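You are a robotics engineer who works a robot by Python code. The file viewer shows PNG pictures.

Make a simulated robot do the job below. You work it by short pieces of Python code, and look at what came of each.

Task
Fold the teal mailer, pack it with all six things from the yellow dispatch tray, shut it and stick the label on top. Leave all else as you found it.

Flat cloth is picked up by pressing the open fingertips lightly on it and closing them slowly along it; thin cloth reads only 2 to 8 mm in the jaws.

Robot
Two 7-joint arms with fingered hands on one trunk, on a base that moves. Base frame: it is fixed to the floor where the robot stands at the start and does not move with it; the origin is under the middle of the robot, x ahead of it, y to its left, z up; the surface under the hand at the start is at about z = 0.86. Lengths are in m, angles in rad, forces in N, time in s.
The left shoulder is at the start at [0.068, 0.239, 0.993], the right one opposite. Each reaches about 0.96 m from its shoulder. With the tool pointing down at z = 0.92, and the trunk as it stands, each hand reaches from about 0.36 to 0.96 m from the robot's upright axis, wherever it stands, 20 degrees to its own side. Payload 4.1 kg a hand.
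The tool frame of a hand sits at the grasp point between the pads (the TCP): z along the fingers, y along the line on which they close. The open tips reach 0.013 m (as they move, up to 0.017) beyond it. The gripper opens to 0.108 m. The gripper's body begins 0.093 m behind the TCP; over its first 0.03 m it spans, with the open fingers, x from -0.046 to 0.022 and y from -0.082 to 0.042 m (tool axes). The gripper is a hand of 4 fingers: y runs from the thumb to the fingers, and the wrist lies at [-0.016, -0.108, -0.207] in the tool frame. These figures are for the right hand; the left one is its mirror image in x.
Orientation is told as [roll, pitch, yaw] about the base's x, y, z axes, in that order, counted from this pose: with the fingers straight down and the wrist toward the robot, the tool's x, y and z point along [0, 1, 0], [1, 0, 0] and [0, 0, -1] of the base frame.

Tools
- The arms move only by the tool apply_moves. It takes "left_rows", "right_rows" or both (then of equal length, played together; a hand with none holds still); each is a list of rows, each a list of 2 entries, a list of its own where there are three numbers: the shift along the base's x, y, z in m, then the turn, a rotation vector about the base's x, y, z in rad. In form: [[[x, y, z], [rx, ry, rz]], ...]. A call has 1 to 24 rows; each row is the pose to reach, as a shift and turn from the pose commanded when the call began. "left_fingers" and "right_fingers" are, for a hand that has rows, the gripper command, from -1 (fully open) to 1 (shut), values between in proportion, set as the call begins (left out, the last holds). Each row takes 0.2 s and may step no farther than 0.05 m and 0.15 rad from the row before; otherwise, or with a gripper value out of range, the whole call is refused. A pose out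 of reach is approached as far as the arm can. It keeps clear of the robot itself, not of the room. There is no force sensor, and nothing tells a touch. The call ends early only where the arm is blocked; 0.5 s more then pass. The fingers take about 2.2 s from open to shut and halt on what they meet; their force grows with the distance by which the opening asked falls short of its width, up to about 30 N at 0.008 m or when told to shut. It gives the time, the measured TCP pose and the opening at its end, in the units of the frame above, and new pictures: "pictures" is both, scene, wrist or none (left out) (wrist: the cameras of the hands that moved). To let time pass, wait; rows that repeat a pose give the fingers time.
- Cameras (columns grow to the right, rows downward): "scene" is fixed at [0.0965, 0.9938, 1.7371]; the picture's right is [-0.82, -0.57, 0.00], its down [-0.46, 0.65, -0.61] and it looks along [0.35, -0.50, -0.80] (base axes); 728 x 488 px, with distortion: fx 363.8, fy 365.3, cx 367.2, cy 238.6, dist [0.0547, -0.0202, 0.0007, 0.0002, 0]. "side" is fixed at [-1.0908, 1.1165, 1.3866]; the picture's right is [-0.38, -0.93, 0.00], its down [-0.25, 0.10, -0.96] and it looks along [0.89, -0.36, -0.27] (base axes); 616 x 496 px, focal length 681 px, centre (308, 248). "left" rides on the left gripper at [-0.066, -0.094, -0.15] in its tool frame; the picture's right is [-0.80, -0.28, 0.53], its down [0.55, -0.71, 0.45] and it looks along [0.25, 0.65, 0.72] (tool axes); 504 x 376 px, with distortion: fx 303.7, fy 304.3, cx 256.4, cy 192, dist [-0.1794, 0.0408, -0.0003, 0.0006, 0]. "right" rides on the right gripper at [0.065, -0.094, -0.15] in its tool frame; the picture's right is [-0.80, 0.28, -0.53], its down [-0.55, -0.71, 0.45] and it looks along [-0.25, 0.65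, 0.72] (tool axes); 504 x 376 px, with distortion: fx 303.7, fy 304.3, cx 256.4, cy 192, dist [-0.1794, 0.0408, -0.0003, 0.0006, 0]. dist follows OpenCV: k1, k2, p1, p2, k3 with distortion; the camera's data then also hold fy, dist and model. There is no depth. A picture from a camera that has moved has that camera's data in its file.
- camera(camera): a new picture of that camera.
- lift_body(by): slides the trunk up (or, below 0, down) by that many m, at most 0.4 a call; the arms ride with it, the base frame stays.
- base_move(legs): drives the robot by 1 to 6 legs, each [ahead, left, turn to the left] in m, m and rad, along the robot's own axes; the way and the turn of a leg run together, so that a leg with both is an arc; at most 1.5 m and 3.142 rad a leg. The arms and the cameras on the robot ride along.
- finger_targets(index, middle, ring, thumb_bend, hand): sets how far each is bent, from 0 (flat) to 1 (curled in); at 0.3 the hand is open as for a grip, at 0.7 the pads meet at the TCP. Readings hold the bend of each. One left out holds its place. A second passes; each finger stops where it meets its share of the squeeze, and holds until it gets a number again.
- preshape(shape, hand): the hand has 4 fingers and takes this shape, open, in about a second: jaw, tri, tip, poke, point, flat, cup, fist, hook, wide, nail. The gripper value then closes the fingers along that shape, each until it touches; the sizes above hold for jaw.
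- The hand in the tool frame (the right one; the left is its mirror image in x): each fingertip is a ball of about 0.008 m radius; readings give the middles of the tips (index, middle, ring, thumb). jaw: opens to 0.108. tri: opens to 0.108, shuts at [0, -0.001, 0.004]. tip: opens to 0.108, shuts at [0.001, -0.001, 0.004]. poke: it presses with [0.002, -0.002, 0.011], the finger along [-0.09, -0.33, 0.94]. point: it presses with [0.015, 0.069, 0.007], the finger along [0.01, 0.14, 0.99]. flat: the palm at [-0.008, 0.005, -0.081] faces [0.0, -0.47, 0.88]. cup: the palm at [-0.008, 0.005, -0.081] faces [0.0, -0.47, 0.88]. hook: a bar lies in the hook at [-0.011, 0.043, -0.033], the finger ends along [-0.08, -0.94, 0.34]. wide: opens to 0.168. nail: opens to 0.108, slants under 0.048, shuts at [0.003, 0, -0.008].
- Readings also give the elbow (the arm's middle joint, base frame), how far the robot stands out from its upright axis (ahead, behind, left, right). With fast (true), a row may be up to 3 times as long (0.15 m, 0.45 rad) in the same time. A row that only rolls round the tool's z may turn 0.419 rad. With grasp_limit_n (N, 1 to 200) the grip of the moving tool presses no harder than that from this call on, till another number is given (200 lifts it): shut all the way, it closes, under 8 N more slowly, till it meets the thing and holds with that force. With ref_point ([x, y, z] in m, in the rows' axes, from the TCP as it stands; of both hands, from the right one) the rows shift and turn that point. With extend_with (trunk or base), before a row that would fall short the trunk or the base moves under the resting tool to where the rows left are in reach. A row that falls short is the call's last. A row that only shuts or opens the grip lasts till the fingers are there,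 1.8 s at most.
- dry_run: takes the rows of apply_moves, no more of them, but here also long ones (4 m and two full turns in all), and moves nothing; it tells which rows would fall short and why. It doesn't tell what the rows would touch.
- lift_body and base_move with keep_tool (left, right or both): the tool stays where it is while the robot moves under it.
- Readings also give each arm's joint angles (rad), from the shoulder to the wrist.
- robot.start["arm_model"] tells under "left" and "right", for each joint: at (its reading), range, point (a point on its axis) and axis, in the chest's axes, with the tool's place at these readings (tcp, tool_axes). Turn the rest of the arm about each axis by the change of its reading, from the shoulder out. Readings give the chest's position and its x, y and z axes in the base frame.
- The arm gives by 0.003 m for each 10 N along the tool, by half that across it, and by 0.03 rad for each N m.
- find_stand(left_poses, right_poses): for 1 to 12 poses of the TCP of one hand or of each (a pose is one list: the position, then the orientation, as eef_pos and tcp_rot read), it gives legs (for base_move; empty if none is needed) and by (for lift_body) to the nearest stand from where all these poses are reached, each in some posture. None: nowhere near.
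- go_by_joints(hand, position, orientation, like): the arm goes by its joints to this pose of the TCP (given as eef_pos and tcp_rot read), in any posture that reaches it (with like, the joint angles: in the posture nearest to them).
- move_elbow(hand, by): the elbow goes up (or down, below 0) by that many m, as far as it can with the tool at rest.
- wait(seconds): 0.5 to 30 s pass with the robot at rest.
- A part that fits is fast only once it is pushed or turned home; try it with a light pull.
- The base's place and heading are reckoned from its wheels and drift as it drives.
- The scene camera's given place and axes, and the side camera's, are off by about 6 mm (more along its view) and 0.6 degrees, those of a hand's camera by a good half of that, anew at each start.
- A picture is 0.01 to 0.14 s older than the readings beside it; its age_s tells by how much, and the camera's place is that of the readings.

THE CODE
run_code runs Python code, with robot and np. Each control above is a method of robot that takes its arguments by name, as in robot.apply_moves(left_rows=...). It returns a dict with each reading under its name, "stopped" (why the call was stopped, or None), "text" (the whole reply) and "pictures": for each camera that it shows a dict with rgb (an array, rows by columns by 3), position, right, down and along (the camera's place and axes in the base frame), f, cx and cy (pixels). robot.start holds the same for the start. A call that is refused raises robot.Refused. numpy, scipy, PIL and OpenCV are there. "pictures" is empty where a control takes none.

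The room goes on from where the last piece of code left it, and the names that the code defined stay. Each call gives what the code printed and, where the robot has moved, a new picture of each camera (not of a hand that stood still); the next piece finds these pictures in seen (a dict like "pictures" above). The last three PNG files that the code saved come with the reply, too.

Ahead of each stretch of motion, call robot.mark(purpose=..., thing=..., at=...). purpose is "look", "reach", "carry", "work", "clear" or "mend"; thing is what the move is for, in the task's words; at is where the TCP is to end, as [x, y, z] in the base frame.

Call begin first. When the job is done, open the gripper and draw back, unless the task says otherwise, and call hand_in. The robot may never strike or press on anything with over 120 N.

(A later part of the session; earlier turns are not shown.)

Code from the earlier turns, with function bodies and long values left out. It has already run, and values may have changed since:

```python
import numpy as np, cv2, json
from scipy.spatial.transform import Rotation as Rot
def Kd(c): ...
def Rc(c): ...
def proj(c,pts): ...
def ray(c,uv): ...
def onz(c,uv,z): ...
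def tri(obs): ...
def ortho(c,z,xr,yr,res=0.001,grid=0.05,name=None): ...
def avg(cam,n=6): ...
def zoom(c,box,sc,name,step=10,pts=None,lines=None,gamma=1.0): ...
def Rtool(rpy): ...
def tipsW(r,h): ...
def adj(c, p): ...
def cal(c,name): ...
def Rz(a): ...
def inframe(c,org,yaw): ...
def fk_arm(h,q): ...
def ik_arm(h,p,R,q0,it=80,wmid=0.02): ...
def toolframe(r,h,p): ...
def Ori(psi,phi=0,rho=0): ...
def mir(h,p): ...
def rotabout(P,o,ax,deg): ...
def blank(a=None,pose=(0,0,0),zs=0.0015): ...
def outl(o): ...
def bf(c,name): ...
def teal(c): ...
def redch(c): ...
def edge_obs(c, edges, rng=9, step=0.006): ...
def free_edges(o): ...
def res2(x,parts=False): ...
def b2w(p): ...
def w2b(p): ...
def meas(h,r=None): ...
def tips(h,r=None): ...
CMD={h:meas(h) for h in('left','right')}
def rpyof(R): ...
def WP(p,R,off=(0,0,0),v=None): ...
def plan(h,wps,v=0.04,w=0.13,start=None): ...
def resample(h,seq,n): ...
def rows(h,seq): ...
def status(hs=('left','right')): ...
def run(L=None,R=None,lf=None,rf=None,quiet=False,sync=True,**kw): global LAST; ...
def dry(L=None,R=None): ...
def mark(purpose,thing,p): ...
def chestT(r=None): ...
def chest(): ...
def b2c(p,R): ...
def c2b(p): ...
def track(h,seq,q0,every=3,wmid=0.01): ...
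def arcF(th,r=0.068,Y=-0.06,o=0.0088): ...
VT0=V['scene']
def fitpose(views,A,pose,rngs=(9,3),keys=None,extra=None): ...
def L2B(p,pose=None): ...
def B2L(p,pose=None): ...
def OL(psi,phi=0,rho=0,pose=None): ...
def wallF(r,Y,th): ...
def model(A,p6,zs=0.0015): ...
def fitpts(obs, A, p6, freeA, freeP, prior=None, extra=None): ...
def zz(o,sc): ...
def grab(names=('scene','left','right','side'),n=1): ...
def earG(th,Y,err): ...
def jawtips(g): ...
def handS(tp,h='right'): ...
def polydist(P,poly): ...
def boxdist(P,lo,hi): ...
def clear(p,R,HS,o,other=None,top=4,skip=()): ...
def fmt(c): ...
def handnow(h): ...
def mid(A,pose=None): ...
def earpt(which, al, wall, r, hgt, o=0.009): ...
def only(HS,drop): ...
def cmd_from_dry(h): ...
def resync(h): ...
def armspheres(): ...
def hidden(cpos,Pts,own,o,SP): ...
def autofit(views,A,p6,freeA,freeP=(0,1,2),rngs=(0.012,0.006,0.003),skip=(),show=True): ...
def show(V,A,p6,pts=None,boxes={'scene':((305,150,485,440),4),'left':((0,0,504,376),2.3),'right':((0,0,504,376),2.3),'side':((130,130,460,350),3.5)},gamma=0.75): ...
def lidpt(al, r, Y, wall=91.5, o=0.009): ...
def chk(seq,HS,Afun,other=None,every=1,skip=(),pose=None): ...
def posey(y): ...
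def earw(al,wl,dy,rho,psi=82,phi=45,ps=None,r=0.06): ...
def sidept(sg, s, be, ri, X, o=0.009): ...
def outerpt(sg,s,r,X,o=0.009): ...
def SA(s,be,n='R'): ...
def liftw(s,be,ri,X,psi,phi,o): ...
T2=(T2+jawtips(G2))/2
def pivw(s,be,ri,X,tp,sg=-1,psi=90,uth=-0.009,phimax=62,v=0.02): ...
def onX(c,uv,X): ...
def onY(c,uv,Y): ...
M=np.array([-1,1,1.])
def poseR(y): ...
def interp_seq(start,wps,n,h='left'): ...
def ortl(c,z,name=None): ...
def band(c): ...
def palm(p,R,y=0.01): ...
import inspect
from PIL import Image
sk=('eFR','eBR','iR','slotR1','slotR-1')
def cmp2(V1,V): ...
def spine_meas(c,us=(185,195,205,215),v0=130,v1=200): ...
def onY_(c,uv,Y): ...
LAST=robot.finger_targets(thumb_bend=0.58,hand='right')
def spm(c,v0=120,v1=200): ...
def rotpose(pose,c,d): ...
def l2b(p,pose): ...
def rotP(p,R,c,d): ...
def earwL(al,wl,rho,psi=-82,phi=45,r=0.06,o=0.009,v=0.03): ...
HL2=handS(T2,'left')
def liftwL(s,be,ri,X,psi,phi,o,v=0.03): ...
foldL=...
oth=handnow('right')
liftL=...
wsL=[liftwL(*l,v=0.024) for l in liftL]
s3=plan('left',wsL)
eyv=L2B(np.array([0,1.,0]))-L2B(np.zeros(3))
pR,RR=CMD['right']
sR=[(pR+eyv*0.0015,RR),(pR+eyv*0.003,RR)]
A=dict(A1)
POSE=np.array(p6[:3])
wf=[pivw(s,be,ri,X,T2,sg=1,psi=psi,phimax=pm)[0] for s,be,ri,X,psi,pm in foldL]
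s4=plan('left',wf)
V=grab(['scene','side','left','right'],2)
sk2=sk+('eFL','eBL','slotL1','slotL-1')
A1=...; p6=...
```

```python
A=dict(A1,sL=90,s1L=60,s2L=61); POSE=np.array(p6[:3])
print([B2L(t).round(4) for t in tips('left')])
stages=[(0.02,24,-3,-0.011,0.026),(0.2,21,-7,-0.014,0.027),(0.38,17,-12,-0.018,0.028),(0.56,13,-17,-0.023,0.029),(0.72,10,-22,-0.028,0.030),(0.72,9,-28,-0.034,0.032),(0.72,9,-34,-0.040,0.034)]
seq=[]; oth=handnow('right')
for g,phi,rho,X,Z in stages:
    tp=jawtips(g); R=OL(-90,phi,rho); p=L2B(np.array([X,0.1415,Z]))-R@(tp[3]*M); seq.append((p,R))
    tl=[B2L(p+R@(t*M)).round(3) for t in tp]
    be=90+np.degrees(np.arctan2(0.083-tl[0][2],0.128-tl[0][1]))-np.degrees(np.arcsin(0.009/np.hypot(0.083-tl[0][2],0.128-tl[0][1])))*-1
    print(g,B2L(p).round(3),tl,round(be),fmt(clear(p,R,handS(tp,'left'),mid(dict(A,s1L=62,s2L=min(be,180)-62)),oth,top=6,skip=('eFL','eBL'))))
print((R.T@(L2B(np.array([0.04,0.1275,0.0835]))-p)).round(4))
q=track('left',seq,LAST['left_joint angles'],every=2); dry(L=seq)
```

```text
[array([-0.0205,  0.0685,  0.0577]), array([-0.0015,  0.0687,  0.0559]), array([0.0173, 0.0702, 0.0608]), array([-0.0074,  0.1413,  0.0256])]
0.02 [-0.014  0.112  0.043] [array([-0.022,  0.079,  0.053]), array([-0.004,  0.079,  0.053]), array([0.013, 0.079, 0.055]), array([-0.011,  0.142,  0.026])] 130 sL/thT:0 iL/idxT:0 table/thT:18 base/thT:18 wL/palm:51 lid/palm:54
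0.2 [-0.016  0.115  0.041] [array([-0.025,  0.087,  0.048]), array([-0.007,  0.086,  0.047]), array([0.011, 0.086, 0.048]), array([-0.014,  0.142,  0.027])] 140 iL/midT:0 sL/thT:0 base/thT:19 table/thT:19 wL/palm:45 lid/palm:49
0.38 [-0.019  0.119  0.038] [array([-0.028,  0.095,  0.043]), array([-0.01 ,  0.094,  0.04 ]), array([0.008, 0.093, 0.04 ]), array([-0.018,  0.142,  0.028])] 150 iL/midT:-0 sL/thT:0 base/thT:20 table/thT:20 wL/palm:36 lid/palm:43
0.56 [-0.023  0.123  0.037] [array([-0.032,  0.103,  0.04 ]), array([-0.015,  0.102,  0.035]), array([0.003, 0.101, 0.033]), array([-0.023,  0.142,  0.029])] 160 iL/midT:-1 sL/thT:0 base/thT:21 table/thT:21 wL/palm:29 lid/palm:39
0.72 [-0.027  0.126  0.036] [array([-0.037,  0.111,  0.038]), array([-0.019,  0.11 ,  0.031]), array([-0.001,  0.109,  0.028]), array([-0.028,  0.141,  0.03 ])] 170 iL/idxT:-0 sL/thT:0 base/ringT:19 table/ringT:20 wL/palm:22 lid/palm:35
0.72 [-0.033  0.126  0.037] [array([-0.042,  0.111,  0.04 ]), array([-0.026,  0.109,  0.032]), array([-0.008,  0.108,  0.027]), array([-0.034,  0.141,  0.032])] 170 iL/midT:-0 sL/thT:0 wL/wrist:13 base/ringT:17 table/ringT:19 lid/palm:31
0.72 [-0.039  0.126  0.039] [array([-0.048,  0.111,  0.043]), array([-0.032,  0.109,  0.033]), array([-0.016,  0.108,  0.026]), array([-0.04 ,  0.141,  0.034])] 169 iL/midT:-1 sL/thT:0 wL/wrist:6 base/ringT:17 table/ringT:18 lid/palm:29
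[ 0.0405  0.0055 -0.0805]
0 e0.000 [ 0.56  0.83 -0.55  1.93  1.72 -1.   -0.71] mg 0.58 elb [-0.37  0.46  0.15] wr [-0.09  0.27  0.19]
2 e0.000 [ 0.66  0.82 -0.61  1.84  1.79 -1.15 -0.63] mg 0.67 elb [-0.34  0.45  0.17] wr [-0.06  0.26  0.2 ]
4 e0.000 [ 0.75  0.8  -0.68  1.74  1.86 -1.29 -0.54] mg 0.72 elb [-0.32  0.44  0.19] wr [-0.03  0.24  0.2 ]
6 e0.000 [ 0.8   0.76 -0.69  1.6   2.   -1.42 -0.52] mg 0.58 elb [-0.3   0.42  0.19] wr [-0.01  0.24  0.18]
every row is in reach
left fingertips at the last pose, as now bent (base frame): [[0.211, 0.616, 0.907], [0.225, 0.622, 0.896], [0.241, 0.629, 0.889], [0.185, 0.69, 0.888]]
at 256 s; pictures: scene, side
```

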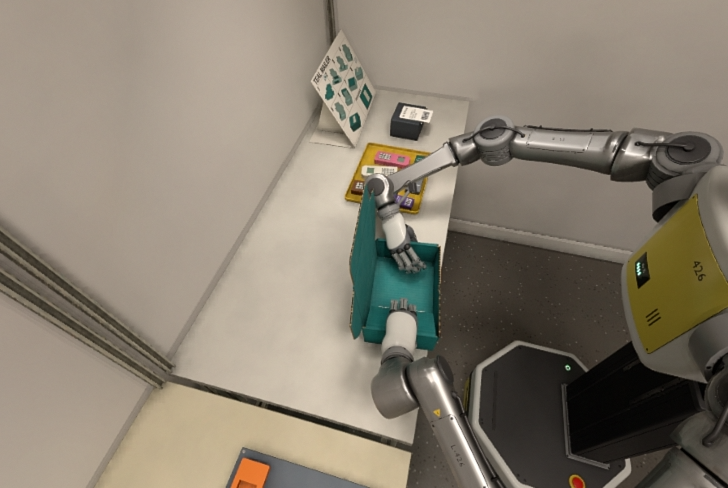

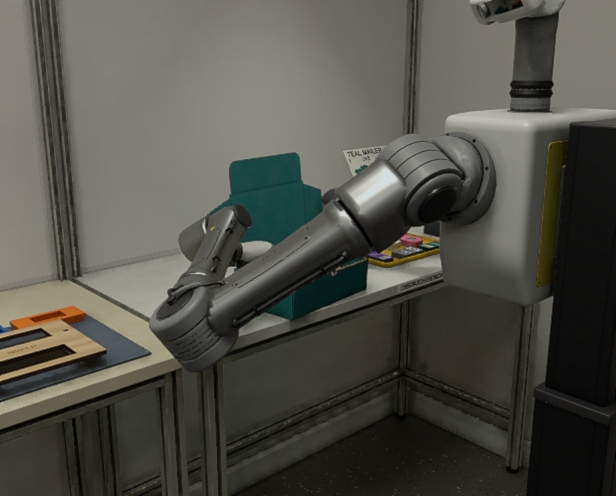

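```python
stages=[(0.02,24,-3,-0.011,0.026),(0.2,21,-8,-0.015,0.027),(0.38,17,-13,-0.020,0.028),(0.56,13,-19,-0.026,0.029),(0.72,10,-25,-0.033,0.030),(0.72,9,-31,-0.040,0.032),(0.72,9,-37,-0.046,0.034)]
seq=[]
for g,phi,rho,X,Z in stages:
    tp=jawtips(g); R=OL(-90,phi,rho); seq.append((L2B(np.array([X,0.1415,Z]))-R@(tp[3]*M),R))
mark('work','teal mailer: left inner wall',seq[-1][0])
run(L=seq,lf=0.72)
V=grab(['scene','side','left','right'],3)
sk3=sk2+('iL',)
A1,p6=autofit([V['scene'],V['side'],V['left'],V['right']],dict(A,s1L=60,s2L=110),POSE,['F','B','sL'],skip=sk3,rngs=(0.012,0.006,0.003))
POSE=np.array(p6[:3]); print([B2L(t).round(4) for t in tips('left')])
zoom(V['right'],(250,30,450,150),5.5,'/tmp/z1.png',gamma=0.65)
zoom(V['left'],(200,80,440,330),4,'/tmp/z2.png',gamma=0.65)
```

```text
t 258.1
left tcp [-0.1208  0.0908  0.0388] err mm [ 1.   0.3 -0.3] deg [-0.1 -0.3 -0.1] open 0.0332 bend [0.61, 0.59, 0.54, 0.59] 
   q [0.787, 0.749, -0.682, 1.592, 2.028, -1.45, -0.497] elbow [-0.297  0.416  0.184] 
   tips [[-0.1258, 0.0699, 0.0446], [-0.1113, 0.0667, 0.0345], [-0.0938, 0.0623, 0.0268], [-0.1238, 0.1064, 0.0355]] 
   tool tips [[-0.0077, 0.0207, 0.0026], [0.0099, 0.0241, 0.0029], [0.0285, 0.0296, -0.0002], [-0.0002, -0.0162, 0.0011]]
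{'F': 87.1, 'eBL': 90.0, 'B': 85.8, 'eBR': 90.0, 'lid': 0.0, 'eFR': 91.0, 'sR': 90.0, 's1R': 85.0, 's2R': 95.0, 'sL': 86.4, 'eFL': 90.0, 's1L': 60.0, 's2L': 110.0} [-0.0599 -0.0291  7.6442  0.      0.      0.    ] med 0.28 {'F': 103, 'tuck': 75, 'wL': 32, 'sL': 28, 'wR': 32, 'sR': 24}
[array([-0.0521,  0.1069,  0.0446]), array([-0.0382,  0.1019,  0.0345]), array([-0.0214,  0.0951,  0.0268]), array([-0.0453,  0.1428,  0.0355])]
at 258 s; pictures: scene, left, side, z1.png, z2.png
```

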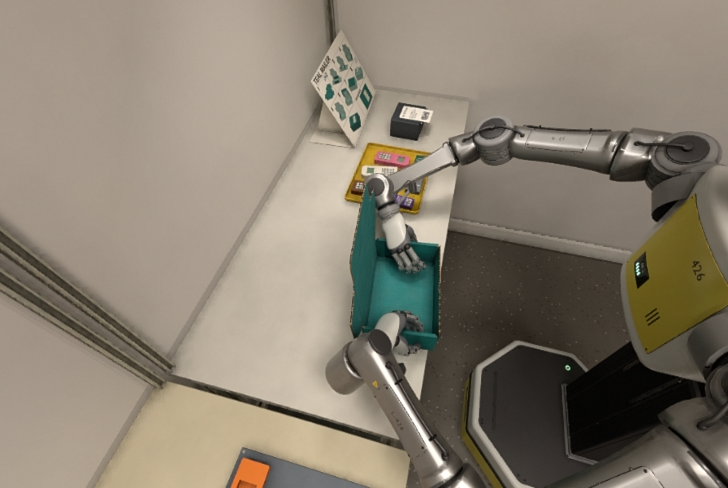

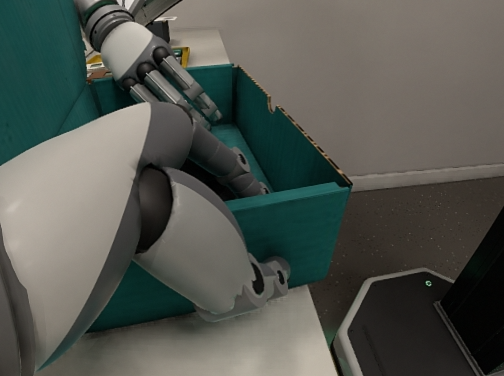

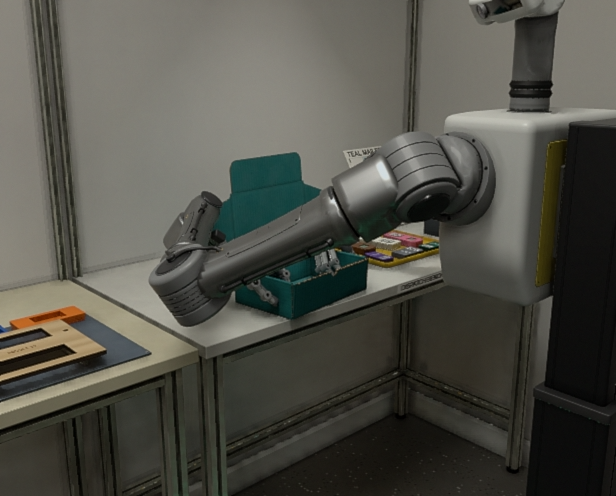

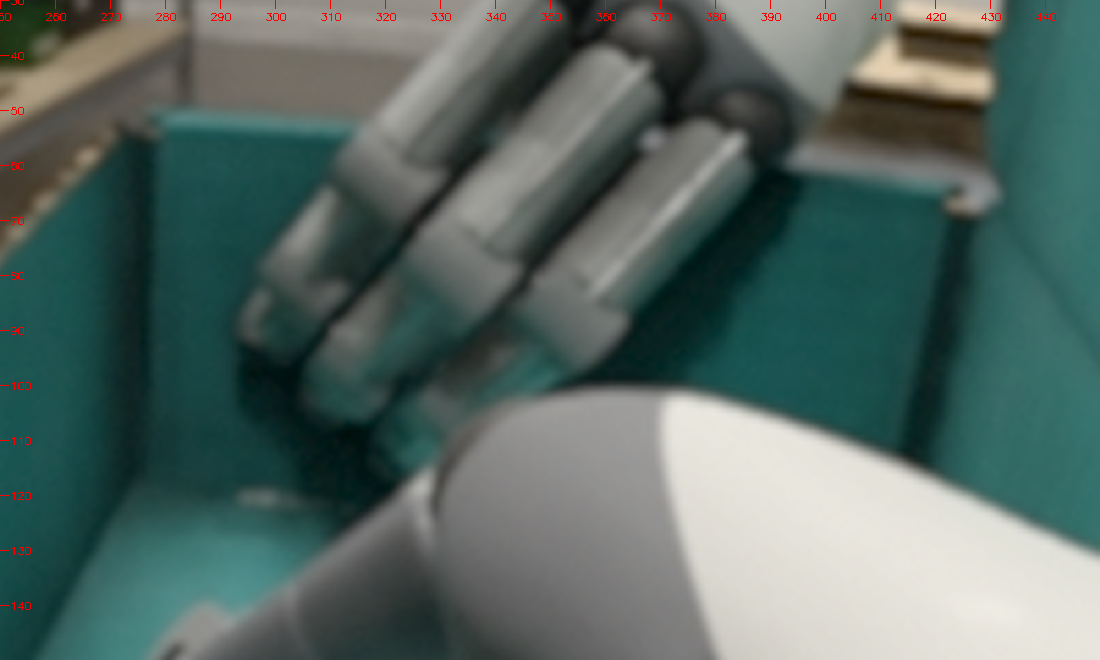

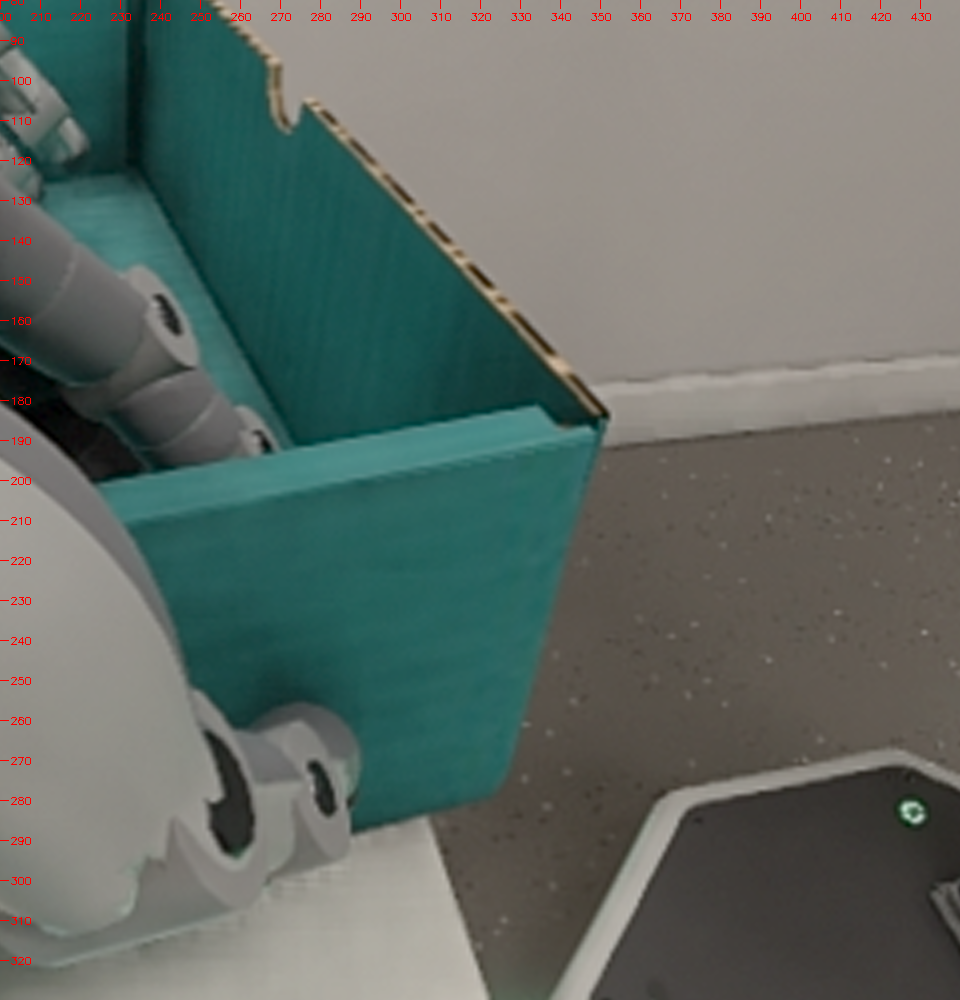

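```python
A=dict(A1); eyv=L2B(np.array([0,1.,0]))-L2B(np.zeros(3)); exv=L2B(np.array([1.,0,0]))-L2B(np.zeros(3))
pL,RL=CMD['left']; V1=V
run(L=[(pL-eyv*0.002,RL),(pL-eyv*0.004+[0,0,-0.002],RL)])
LAST=robot.finger_targets(index=0.8,middle=0.8,ring=0.8,hand='left'); status(['left'])
V=grab(['scene','side','left','right'],3)
A1,p6=autofit([V['scene'],V['side'],V['left'],V['right']],dict(A,sL=89,s1L=60,s2L=118),POSE,['F','B','sL'],skip=sk3,rngs=(0.012,0.006,0.003))
POSE=np.array(p6[:3]); print([B2L(t).round(4) for t in tips('left')])
def cmpL(V1,V):
    a=zoom(V1['right'],(265,40,345,135),7,None,gamma=0.6); b=zoom(V['right'],(265,40,345,135),7,None,gamma=0.6); Image.fromarray(np.hstack([a,b])).save('/tmp/z1.png')
    a=zoom(V1['left'],(295,145,365,215),8.5,None,gamma=0.7); b=zoom(V['left'],(295,145,365,215),8.5,None,gamma=0.7); Image.fromarray(np.hstack([a,b])).save('/tmp/z2.png')
cmpL(V1,V)
```

```text
t 259.3
left tcp [-0.1203  0.0898  0.0386] err mm [1.  3.3 1.5] deg [ 0.2 -0.1 -0.1] open 0.0228 bend [0.64, 0.62, 0.61, 0.62] 
   q [0.789, 0.744, -0.686, 1.588, 2.021, -1.45, -0.494] elbow [-0.296  0.415  0.189] 
   tips [[-0.1282, 0.0727, 0.0429], [-0.1124, 0.0713, 0.0322], [-0.0953, 0.07, 0.0249], [-0.1235, 0.1041, 0.035]] 
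   tool tips [[-0.0092, 0.0164, 0.0046], [0.0099, 0.0182, 0.0042], [0.0279, 0.0206, 0.0004], [-0.0002, -0.0149, 0.0018]]
left tcp [-0.1205  0.09    0.0381] err mm [0.7 3.5 1. ] deg [ 0.2 -0.1 -0.2] open 0.0105 bend [0.71, 0.71, 0.71, 0.62] 
   q [0.791, 0.744, -0.688, 1.587, 2.021, -1.454, -0.496] elbow [-0.298  0.414  0.187] 
   tips [[-0.1277, 0.0798, 0.0448], [-0.111, 0.0806, 0.0334], [-0.0945, 0.0822, 0.0246], [-0.1229, 0.1039, 0.0352]] 
   tool tips [[-0.0099, 0.0101, 0.0009], [0.0103, 0.0098, 0.0001], [0.0289, 0.009, -0.0028], [0.0, -0.0143, 0.0009]]
{'F': 88.1, 'eBL': 90.0, 'B': 85.7, 'eBR': 90.0, 'lid': 0.0, 'eFR': 91.0, 'sR': 90.0, 's1R': 85.0, 's2R': 95.0, 'sL': 86.0, 'eFL': 90.0, 's1L': 60.0, 's2L': 118.0} [-0.0607 -0.0286  7.7607  0.      0.      0.    ] med 0.25 {'F': 92, 'tuck': 75, 'wL': 32, 'sL': 26, 'wR': 32, 'sR': 22}
[array([-0.0517,  0.1165,  0.0448]), array([-0.0351,  0.115 ,  0.0334]), array([-0.0185,  0.1144,  0.0246]), array([-0.0437,  0.1397,  0.0352])]
at 260 s; pictures: scene, left, side, z1.png, z2.png
```

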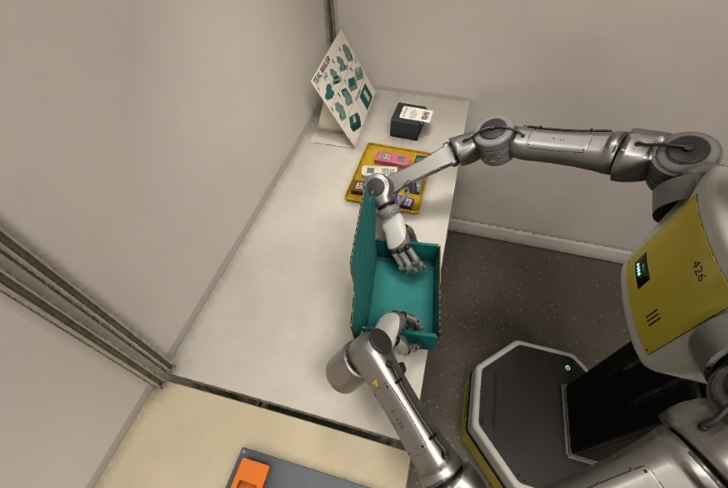

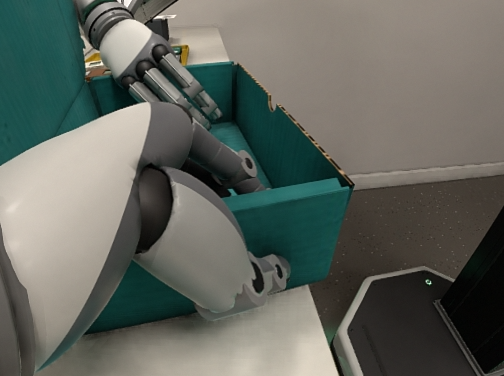

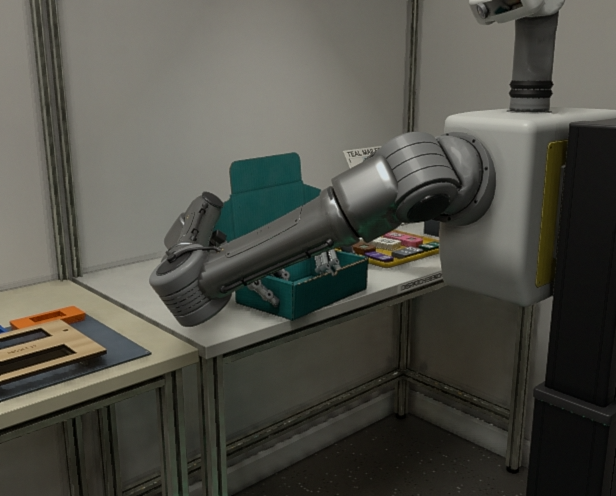

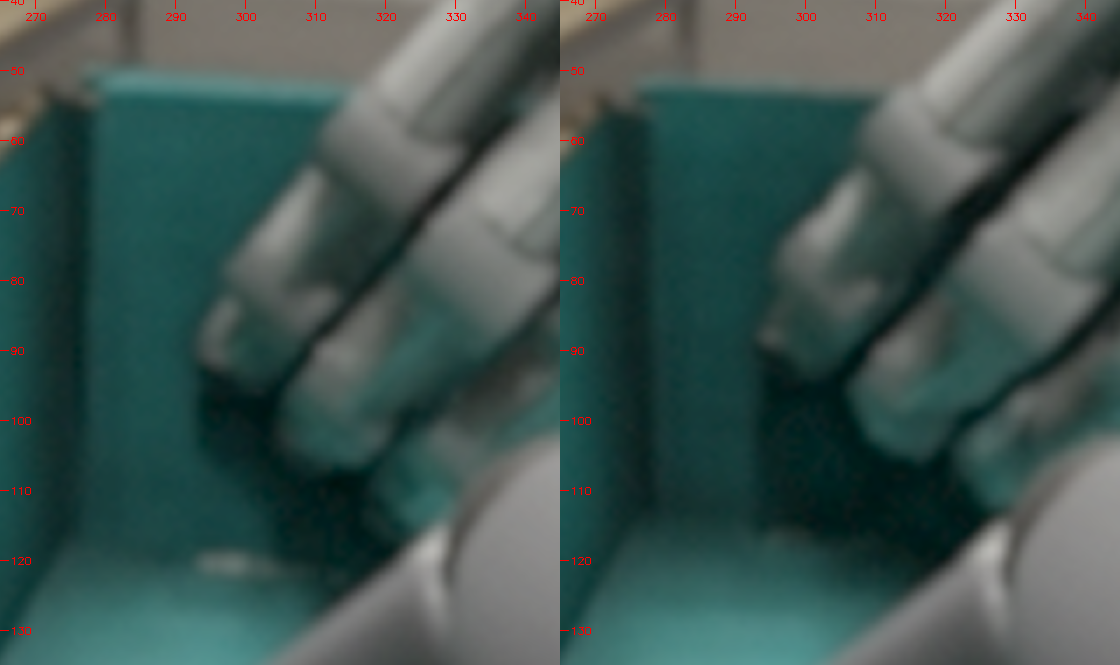

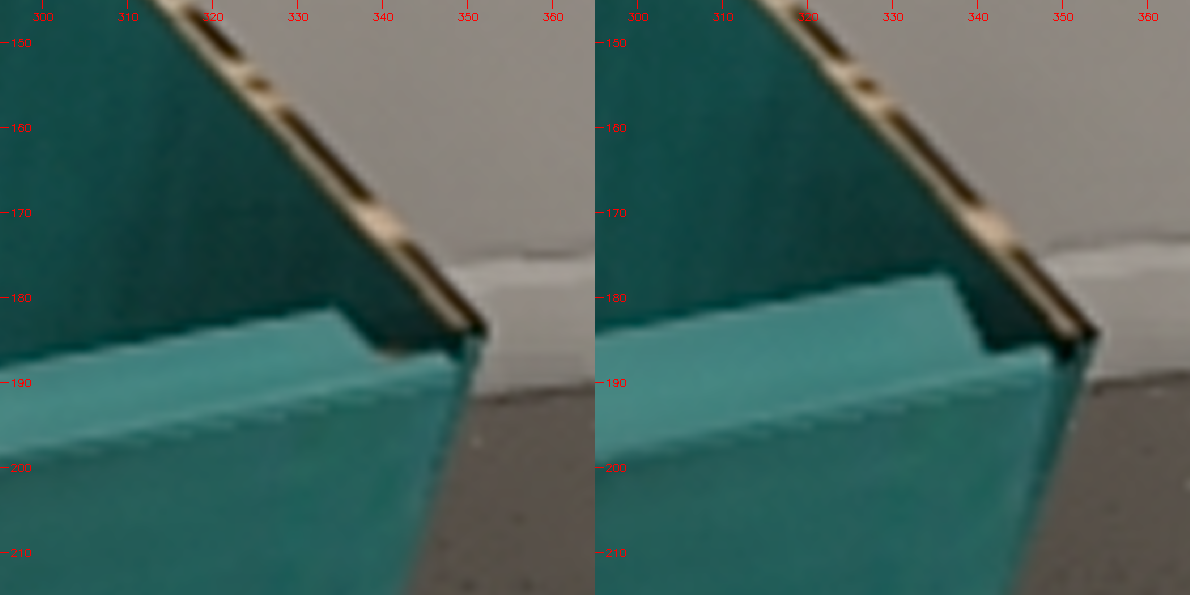

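```python
A=dict(A1,sL=90); V1=V
pL,RL=CMD['left']
run(L=[(pL+eyv*0.002,RL),(pL+eyv*0.004,RL)])
print([B2L(t).round(4) for t in tips('left')])
V=grab(['left','right'],4); cmpL(V1,V)
```

```text
t 261.2
left tcp [-0.121   0.092   0.0379] err mm [0.8 1.5 0.8] deg [ 0.1 -0.2 -0.4] open 0.0077 bend [0.71, 0.72, 0.72, 0.62] 
   q [0.787, 0.747, -0.686, 1.588, 2.025, -1.454, -0.501] elbow [-0.297  0.416  0.183] 
   tips [[-0.128, 0.0839, 0.0457], [-0.1122, 0.0865, 0.0332], [-0.0938, 0.0889, 0.0264], [-0.1236, 0.1043, 0.0353]] 
   tool tips [[-0.0104, 0.0083, -0.0005], [0.0098, 0.0058, -0.0003], [0.0287, 0.0047, -0.006], [-0.0004, -0.0128, 0.0011]]
[array([-0.0515,  0.1206,  0.0457]), array([-0.0354,  0.121 ,  0.0332]), array([-0.0169,  0.121 ,  0.0264]), array([-0.0443,  0.1403,  0.0353])]
at 261 s; pictures: scene, side, z1.png, z2.png
```

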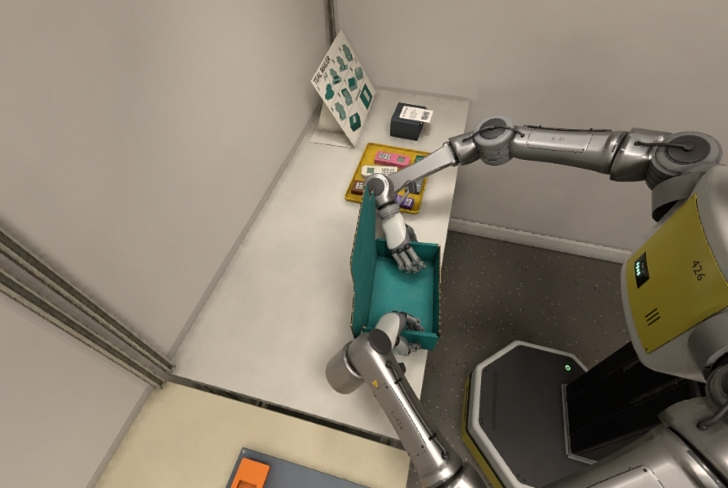

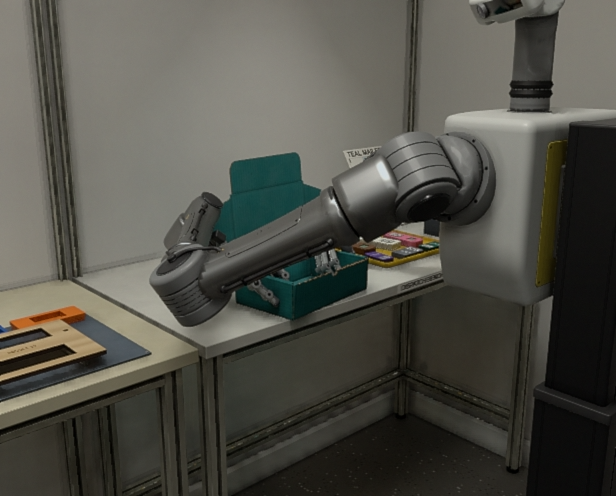

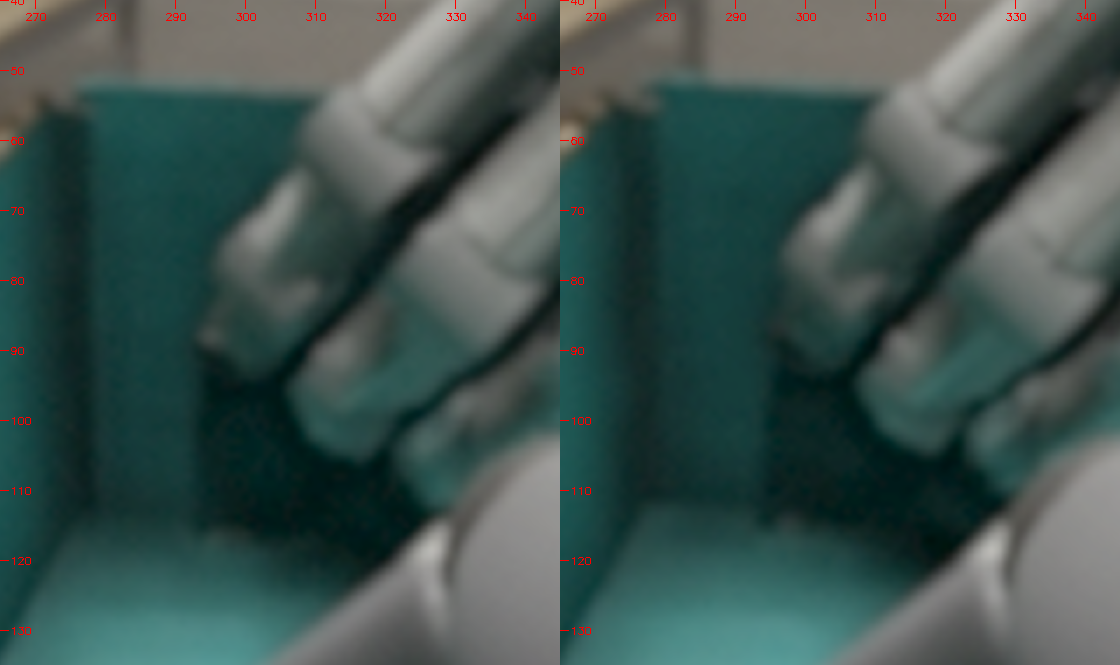

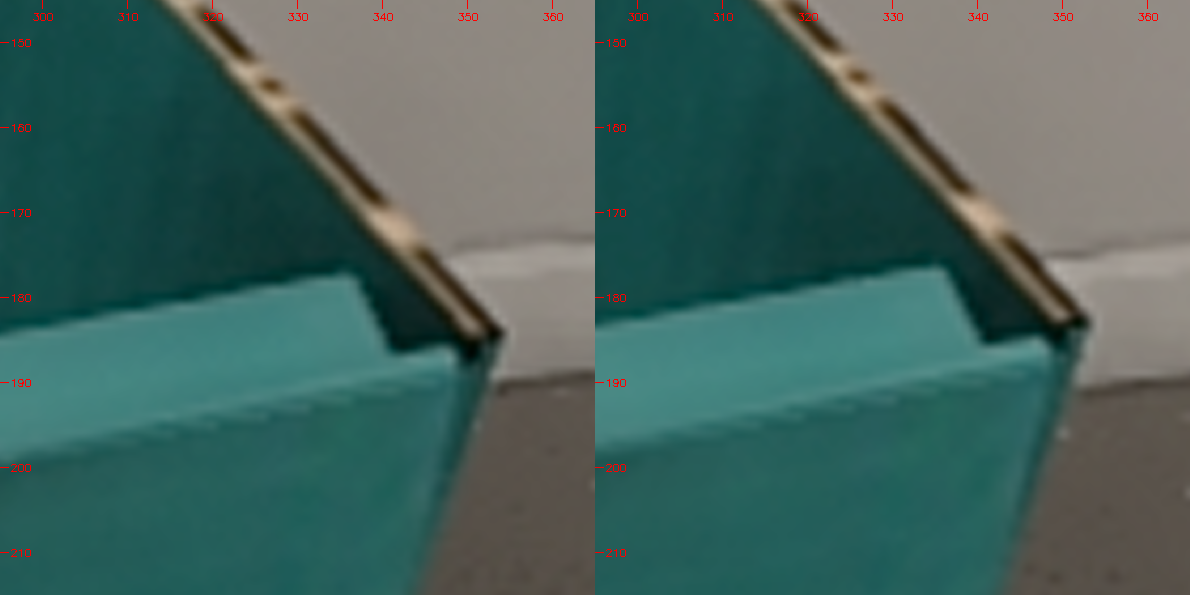

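```python
V1=V
pL,RL=CMD['left']; offL=np.array([0.035,0.003,-0.092])
Rn_=Rot.from_rotvec(eyv*np.radians(3)).as_matrix()@RL
s=plan('left',[WP(pL+RL@offL+[0,0,-0.028],Rn_,offL,v=0.0045)])
mark('work','teal mailer: left inner wall',pL+[0,0,-0.01])
run(L=s); print([B2L(t).round(4) for t in tips('left')])
V=grab(['left','right'],4); cmpL(V1,V)
```

```text
t 262.9
left tcp [-0.12    0.0915  0.0295] err mm [ 4.4  1.3 16. ] deg [ 0.5 -2.2 -0.4] open 0.0076 bend [0.71, 0.71, 0.72, 0.62] 
   q [0.798, 0.735, -0.709, 1.539, 2.037, -1.459, -0.529] elbow [-0.291  0.409  0.183] 
   tips [[-0.1269, 0.0833, 0.0374], [-0.1108, 0.0848, 0.0259], [-0.093, 0.0884, 0.0175], [-0.1223, 0.1033, 0.0279]] 
   tool tips [[-0.0104, 0.0083, -0.0005], [0.0095, 0.0072, -0.0013], [0.0287, 0.0047, -0.006], [-0.0007, -0.0121, 0.0002]]
[array([-0.0505,  0.1199,  0.0374]), array([-0.0343,  0.1191,  0.0259]), array([-0.0162,  0.1203,  0.0175]), array([-0.0432,  0.139 ,  0.0279])]
at 263 s; pictures: scene, left, side, z1.png, z2.png
```

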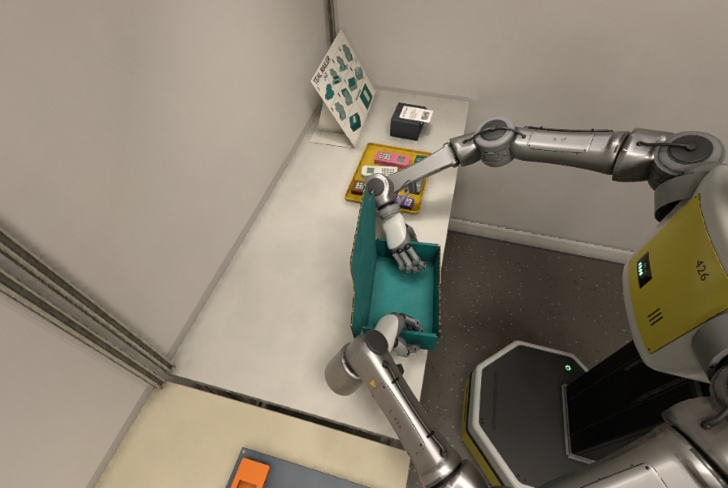

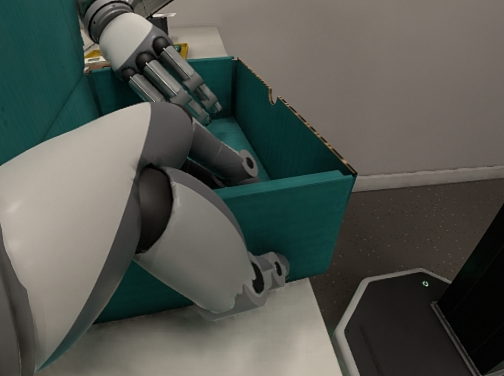

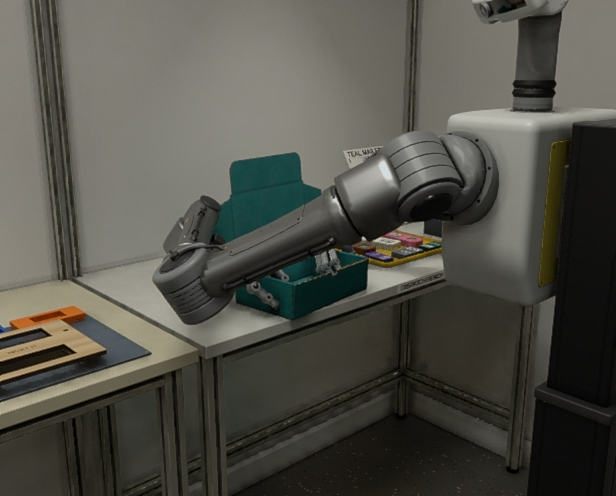

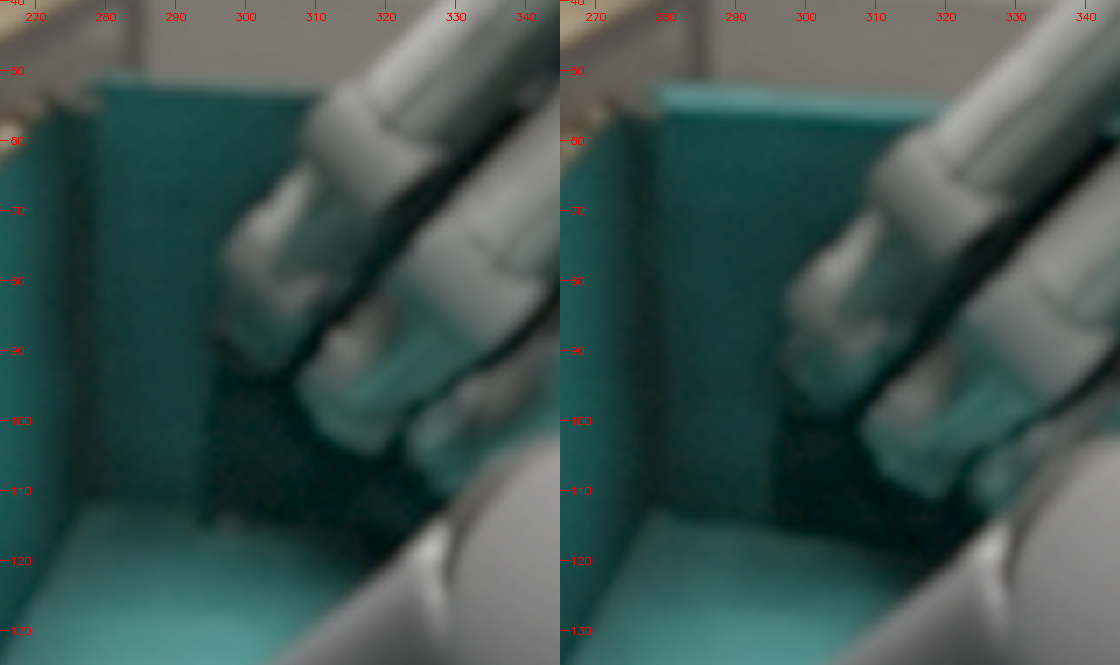

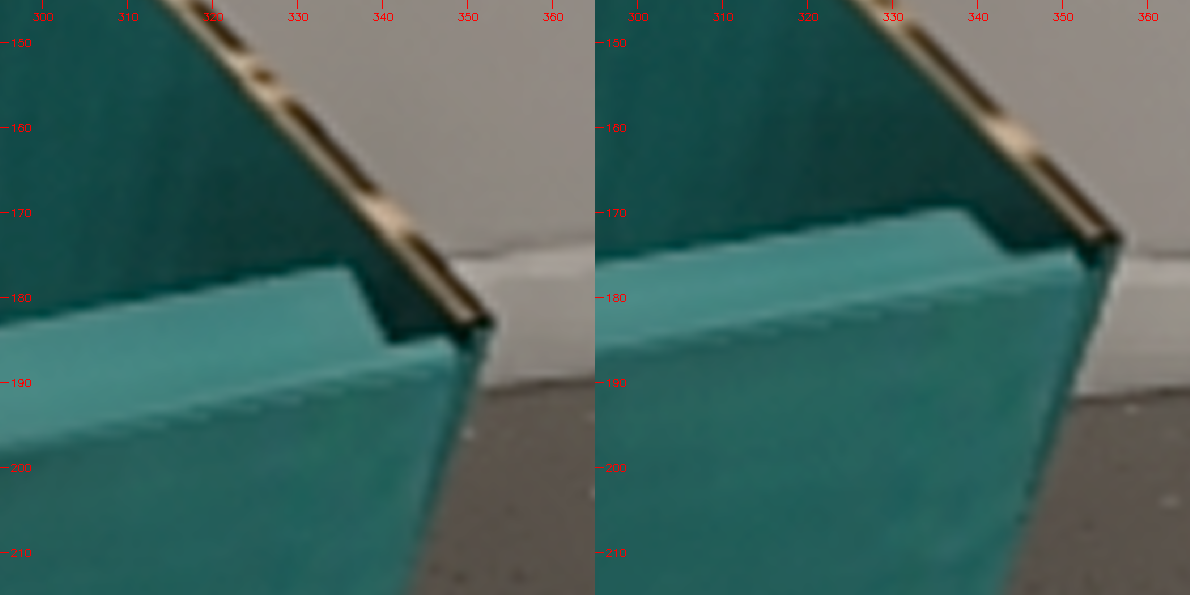

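```python
print(type(VT0), VT0.keys() if isinstance(VT0,dict) else None)
cT=VT0 if 'rgb' in VT0 else VT0['scene']
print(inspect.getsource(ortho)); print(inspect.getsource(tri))
zoom(cT,(335,90,450,220),8,'/tmp/z1.png',gamma=0.8)
ortho(cT,0.02,(-0.09,0.23),(-0.87,-0.29),res=0.0006,name='/tmp/z2.png')
Vs=grab(['side'],8); zoom(Vs['side'],(340,200,450,280),10,'/tmp/z3.png',gamma=0.8)
```

```text
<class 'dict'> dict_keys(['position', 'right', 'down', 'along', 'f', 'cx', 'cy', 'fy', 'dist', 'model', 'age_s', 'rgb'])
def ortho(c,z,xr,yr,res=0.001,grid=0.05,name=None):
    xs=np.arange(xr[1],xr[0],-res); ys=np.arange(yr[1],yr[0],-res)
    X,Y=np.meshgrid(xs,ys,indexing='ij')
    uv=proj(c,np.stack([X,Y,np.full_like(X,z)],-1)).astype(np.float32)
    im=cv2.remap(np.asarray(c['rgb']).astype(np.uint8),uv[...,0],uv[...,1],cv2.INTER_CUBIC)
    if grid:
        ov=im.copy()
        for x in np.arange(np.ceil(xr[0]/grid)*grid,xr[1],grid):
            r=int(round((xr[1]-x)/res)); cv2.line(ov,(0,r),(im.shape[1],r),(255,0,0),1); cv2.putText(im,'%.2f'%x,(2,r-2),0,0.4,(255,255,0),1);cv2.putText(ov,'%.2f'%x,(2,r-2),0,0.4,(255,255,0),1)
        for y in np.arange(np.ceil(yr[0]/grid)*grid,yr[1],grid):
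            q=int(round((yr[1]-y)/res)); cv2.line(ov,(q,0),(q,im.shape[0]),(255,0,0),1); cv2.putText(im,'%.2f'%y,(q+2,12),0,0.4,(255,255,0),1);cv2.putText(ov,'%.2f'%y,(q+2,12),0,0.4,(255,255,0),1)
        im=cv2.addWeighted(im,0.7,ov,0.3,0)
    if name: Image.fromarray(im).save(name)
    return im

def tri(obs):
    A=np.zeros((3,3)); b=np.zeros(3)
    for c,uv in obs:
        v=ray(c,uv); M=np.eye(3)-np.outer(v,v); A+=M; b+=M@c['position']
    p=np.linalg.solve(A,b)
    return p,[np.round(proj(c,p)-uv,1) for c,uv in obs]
at 263 s; pictures: z1.png, z2.png, z3.png
```

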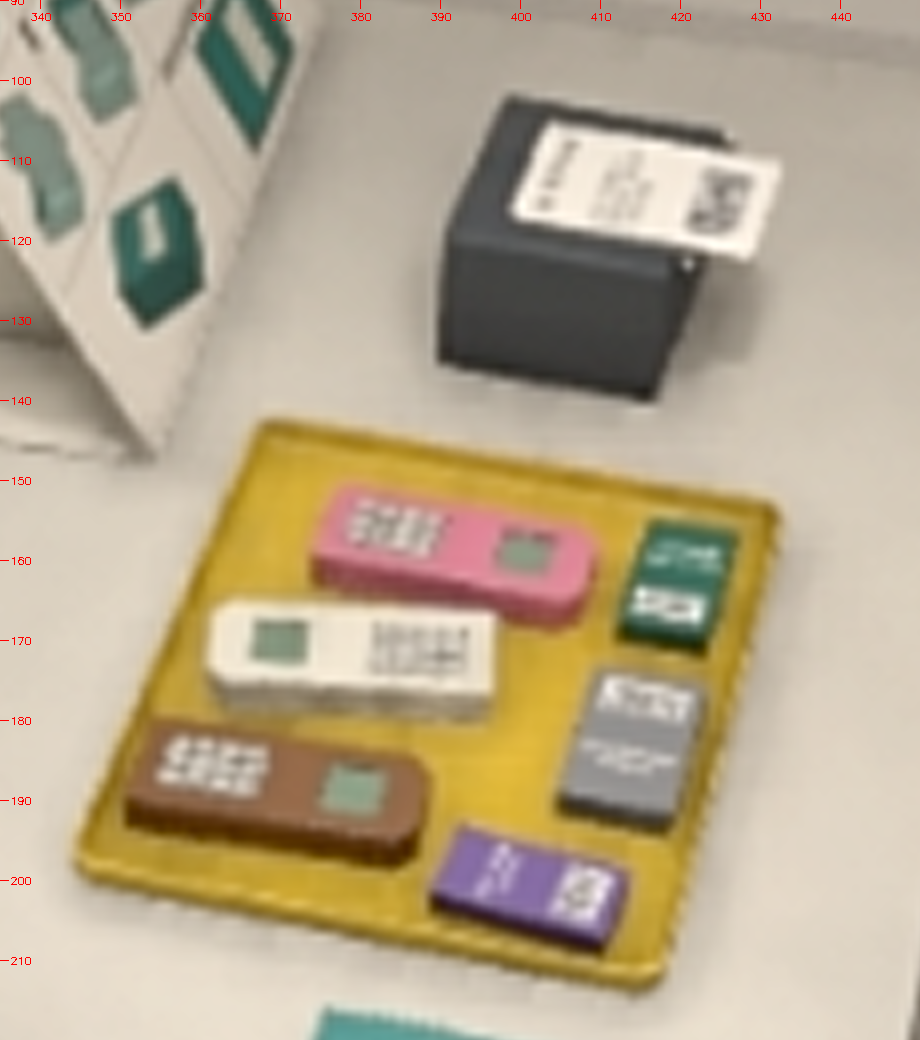

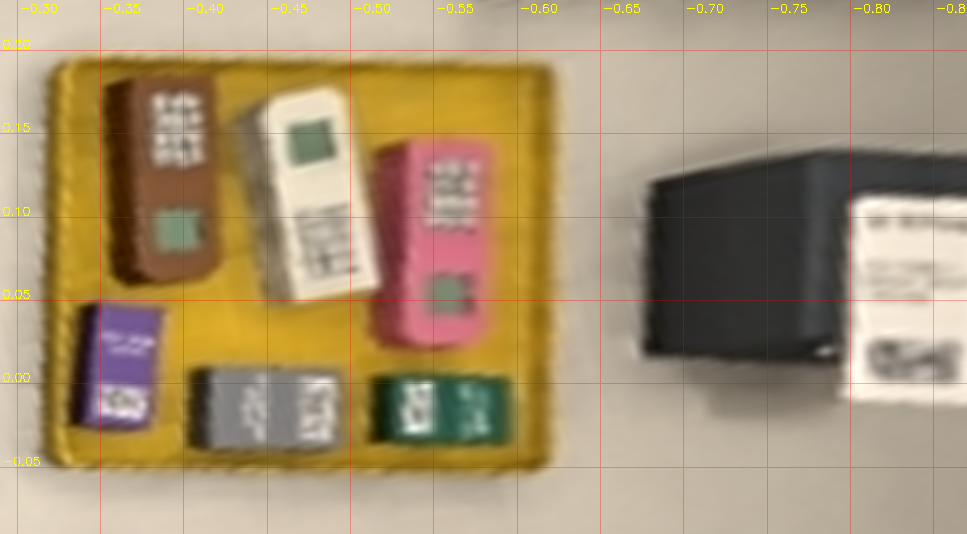

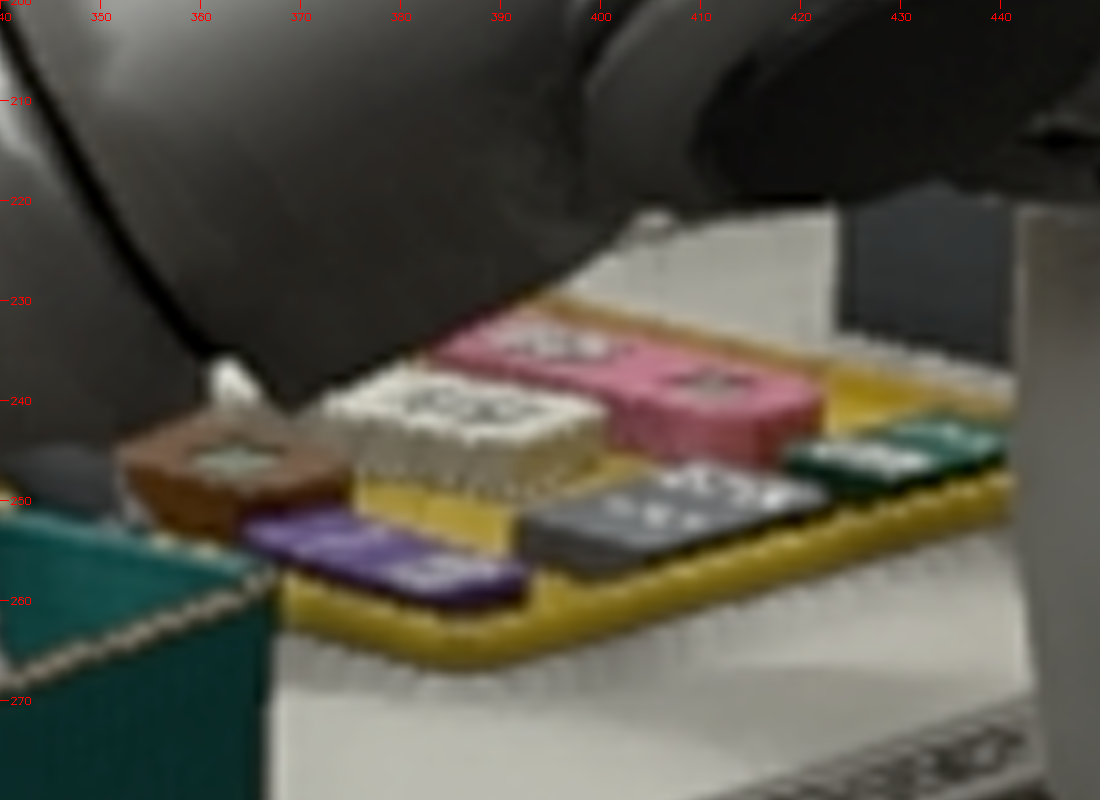

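```python
V1=V
pLm,RLm=meas('left'); pRm,RRm=meas('right')
sL=plan('left',[WP(pLm+[-0.001,0,0.002],RLm,v=0.005)])
pr=B2L(pRm); print(pr)
sR=plan('right',[WP(pRm+[-0.002,0,0.003],RRm,v=0.005),WP(L2B(np.array([-0.046,-0.127,0.06])),OL(90,9,28),v=0.018)],w=0.09)
HR3=handS(jawtips(0.3)); AF=dict(A,sL=90,s1L=90,s2L=90,s1R=90,s2R=90,eFR=90)
chk(sR[2:],HR3,AF,None,skip=('eFR','eBR'))
mark('clear','teal mailer',sR[-1][0])
run(L=sL,R=sR,sync=False)
V=grab(['scene','side','left','right'],3)
zoom(V['left'],(60,0,300,170),4.5,'/tmp/z1.png',gamma=0.6)
zoom(V['right'],(120,60,440,330),3.4,'/tmp/z2.png',gamma=0.6)
zoom(V['scene'],(340,220,460,365),7,'/tmp/z3.png',gamma=0.7)
```

```text
[-0.0447 -0.116   0.0265]
0 [-0.091 -0.15   0.029] iR/palm:-6 sR/palm:-4 wR/wrist:-1 base/ringT:7 table/ringT:8
1 [-0.09  -0.155  0.045] sR/thT:6 wR/wrist:9 iR/thT:12 F/idxT:22 base/ringT:24
2 [-0.089 -0.161  0.06 ] sR/thT:12 iR/idxT:17 wR/wrist:20 F/idxT:23 base/ringT:42
t 265.1
left tcp [-0.1202  0.0921  0.0315] err mm [0.8 0.6 0. ] deg [0.3 0.2 0.2] open 0.0082 bend [0.71, 0.71, 0.72, 0.62] 
   q [0.789, 0.75, -0.702, 1.578, 2.037, -1.45, -0.503] elbow [-0.297  0.418  0.185] 
   tips [[-0.1271, 0.0839, 0.0394], [-0.1113, 0.0848, 0.0268], [-0.0933, 0.0891, 0.0194], [-0.1236, 0.1035, 0.0294]] 
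   tool tips [[-0.0104, 0.0083, -0.0005], [0.0098, 0.0076, -0.0002], [0.0287, 0.0047, -0.006], [-0.0012, -0.012, 0.0014]]
right tcp [-0.0886 -0.1627  0.0588] err mm [ 0.5 -2.  -1.2] deg [ 0.2  0.  -0.1] open 0.0366 bend [0.56, 0.56, 0.56, 0.56] 
   q [1.182, 0.824, -1.468, 1.154, -0.635, 1.379, 1.838] elbow [-0.237 -0.46   0.295] 
   tips [[-0.1013, -0.1387, 0.0623], [-0.0853, -0.1354, 0.0545], [-0.0707, -0.1311, 0.05], [-0.0839, -0.1882, 0.0508]] 
   tool tips [[0.008, 0.0257, 0.005], [-0.0101, 0.0255, 0.0042], [-0.0256, 0.0271, 0.0014], [-0.0028, -0.0269, 0.0027]]
at 265 s; pictures: scene, right, side, z1.png, z2.png, z3.png
```

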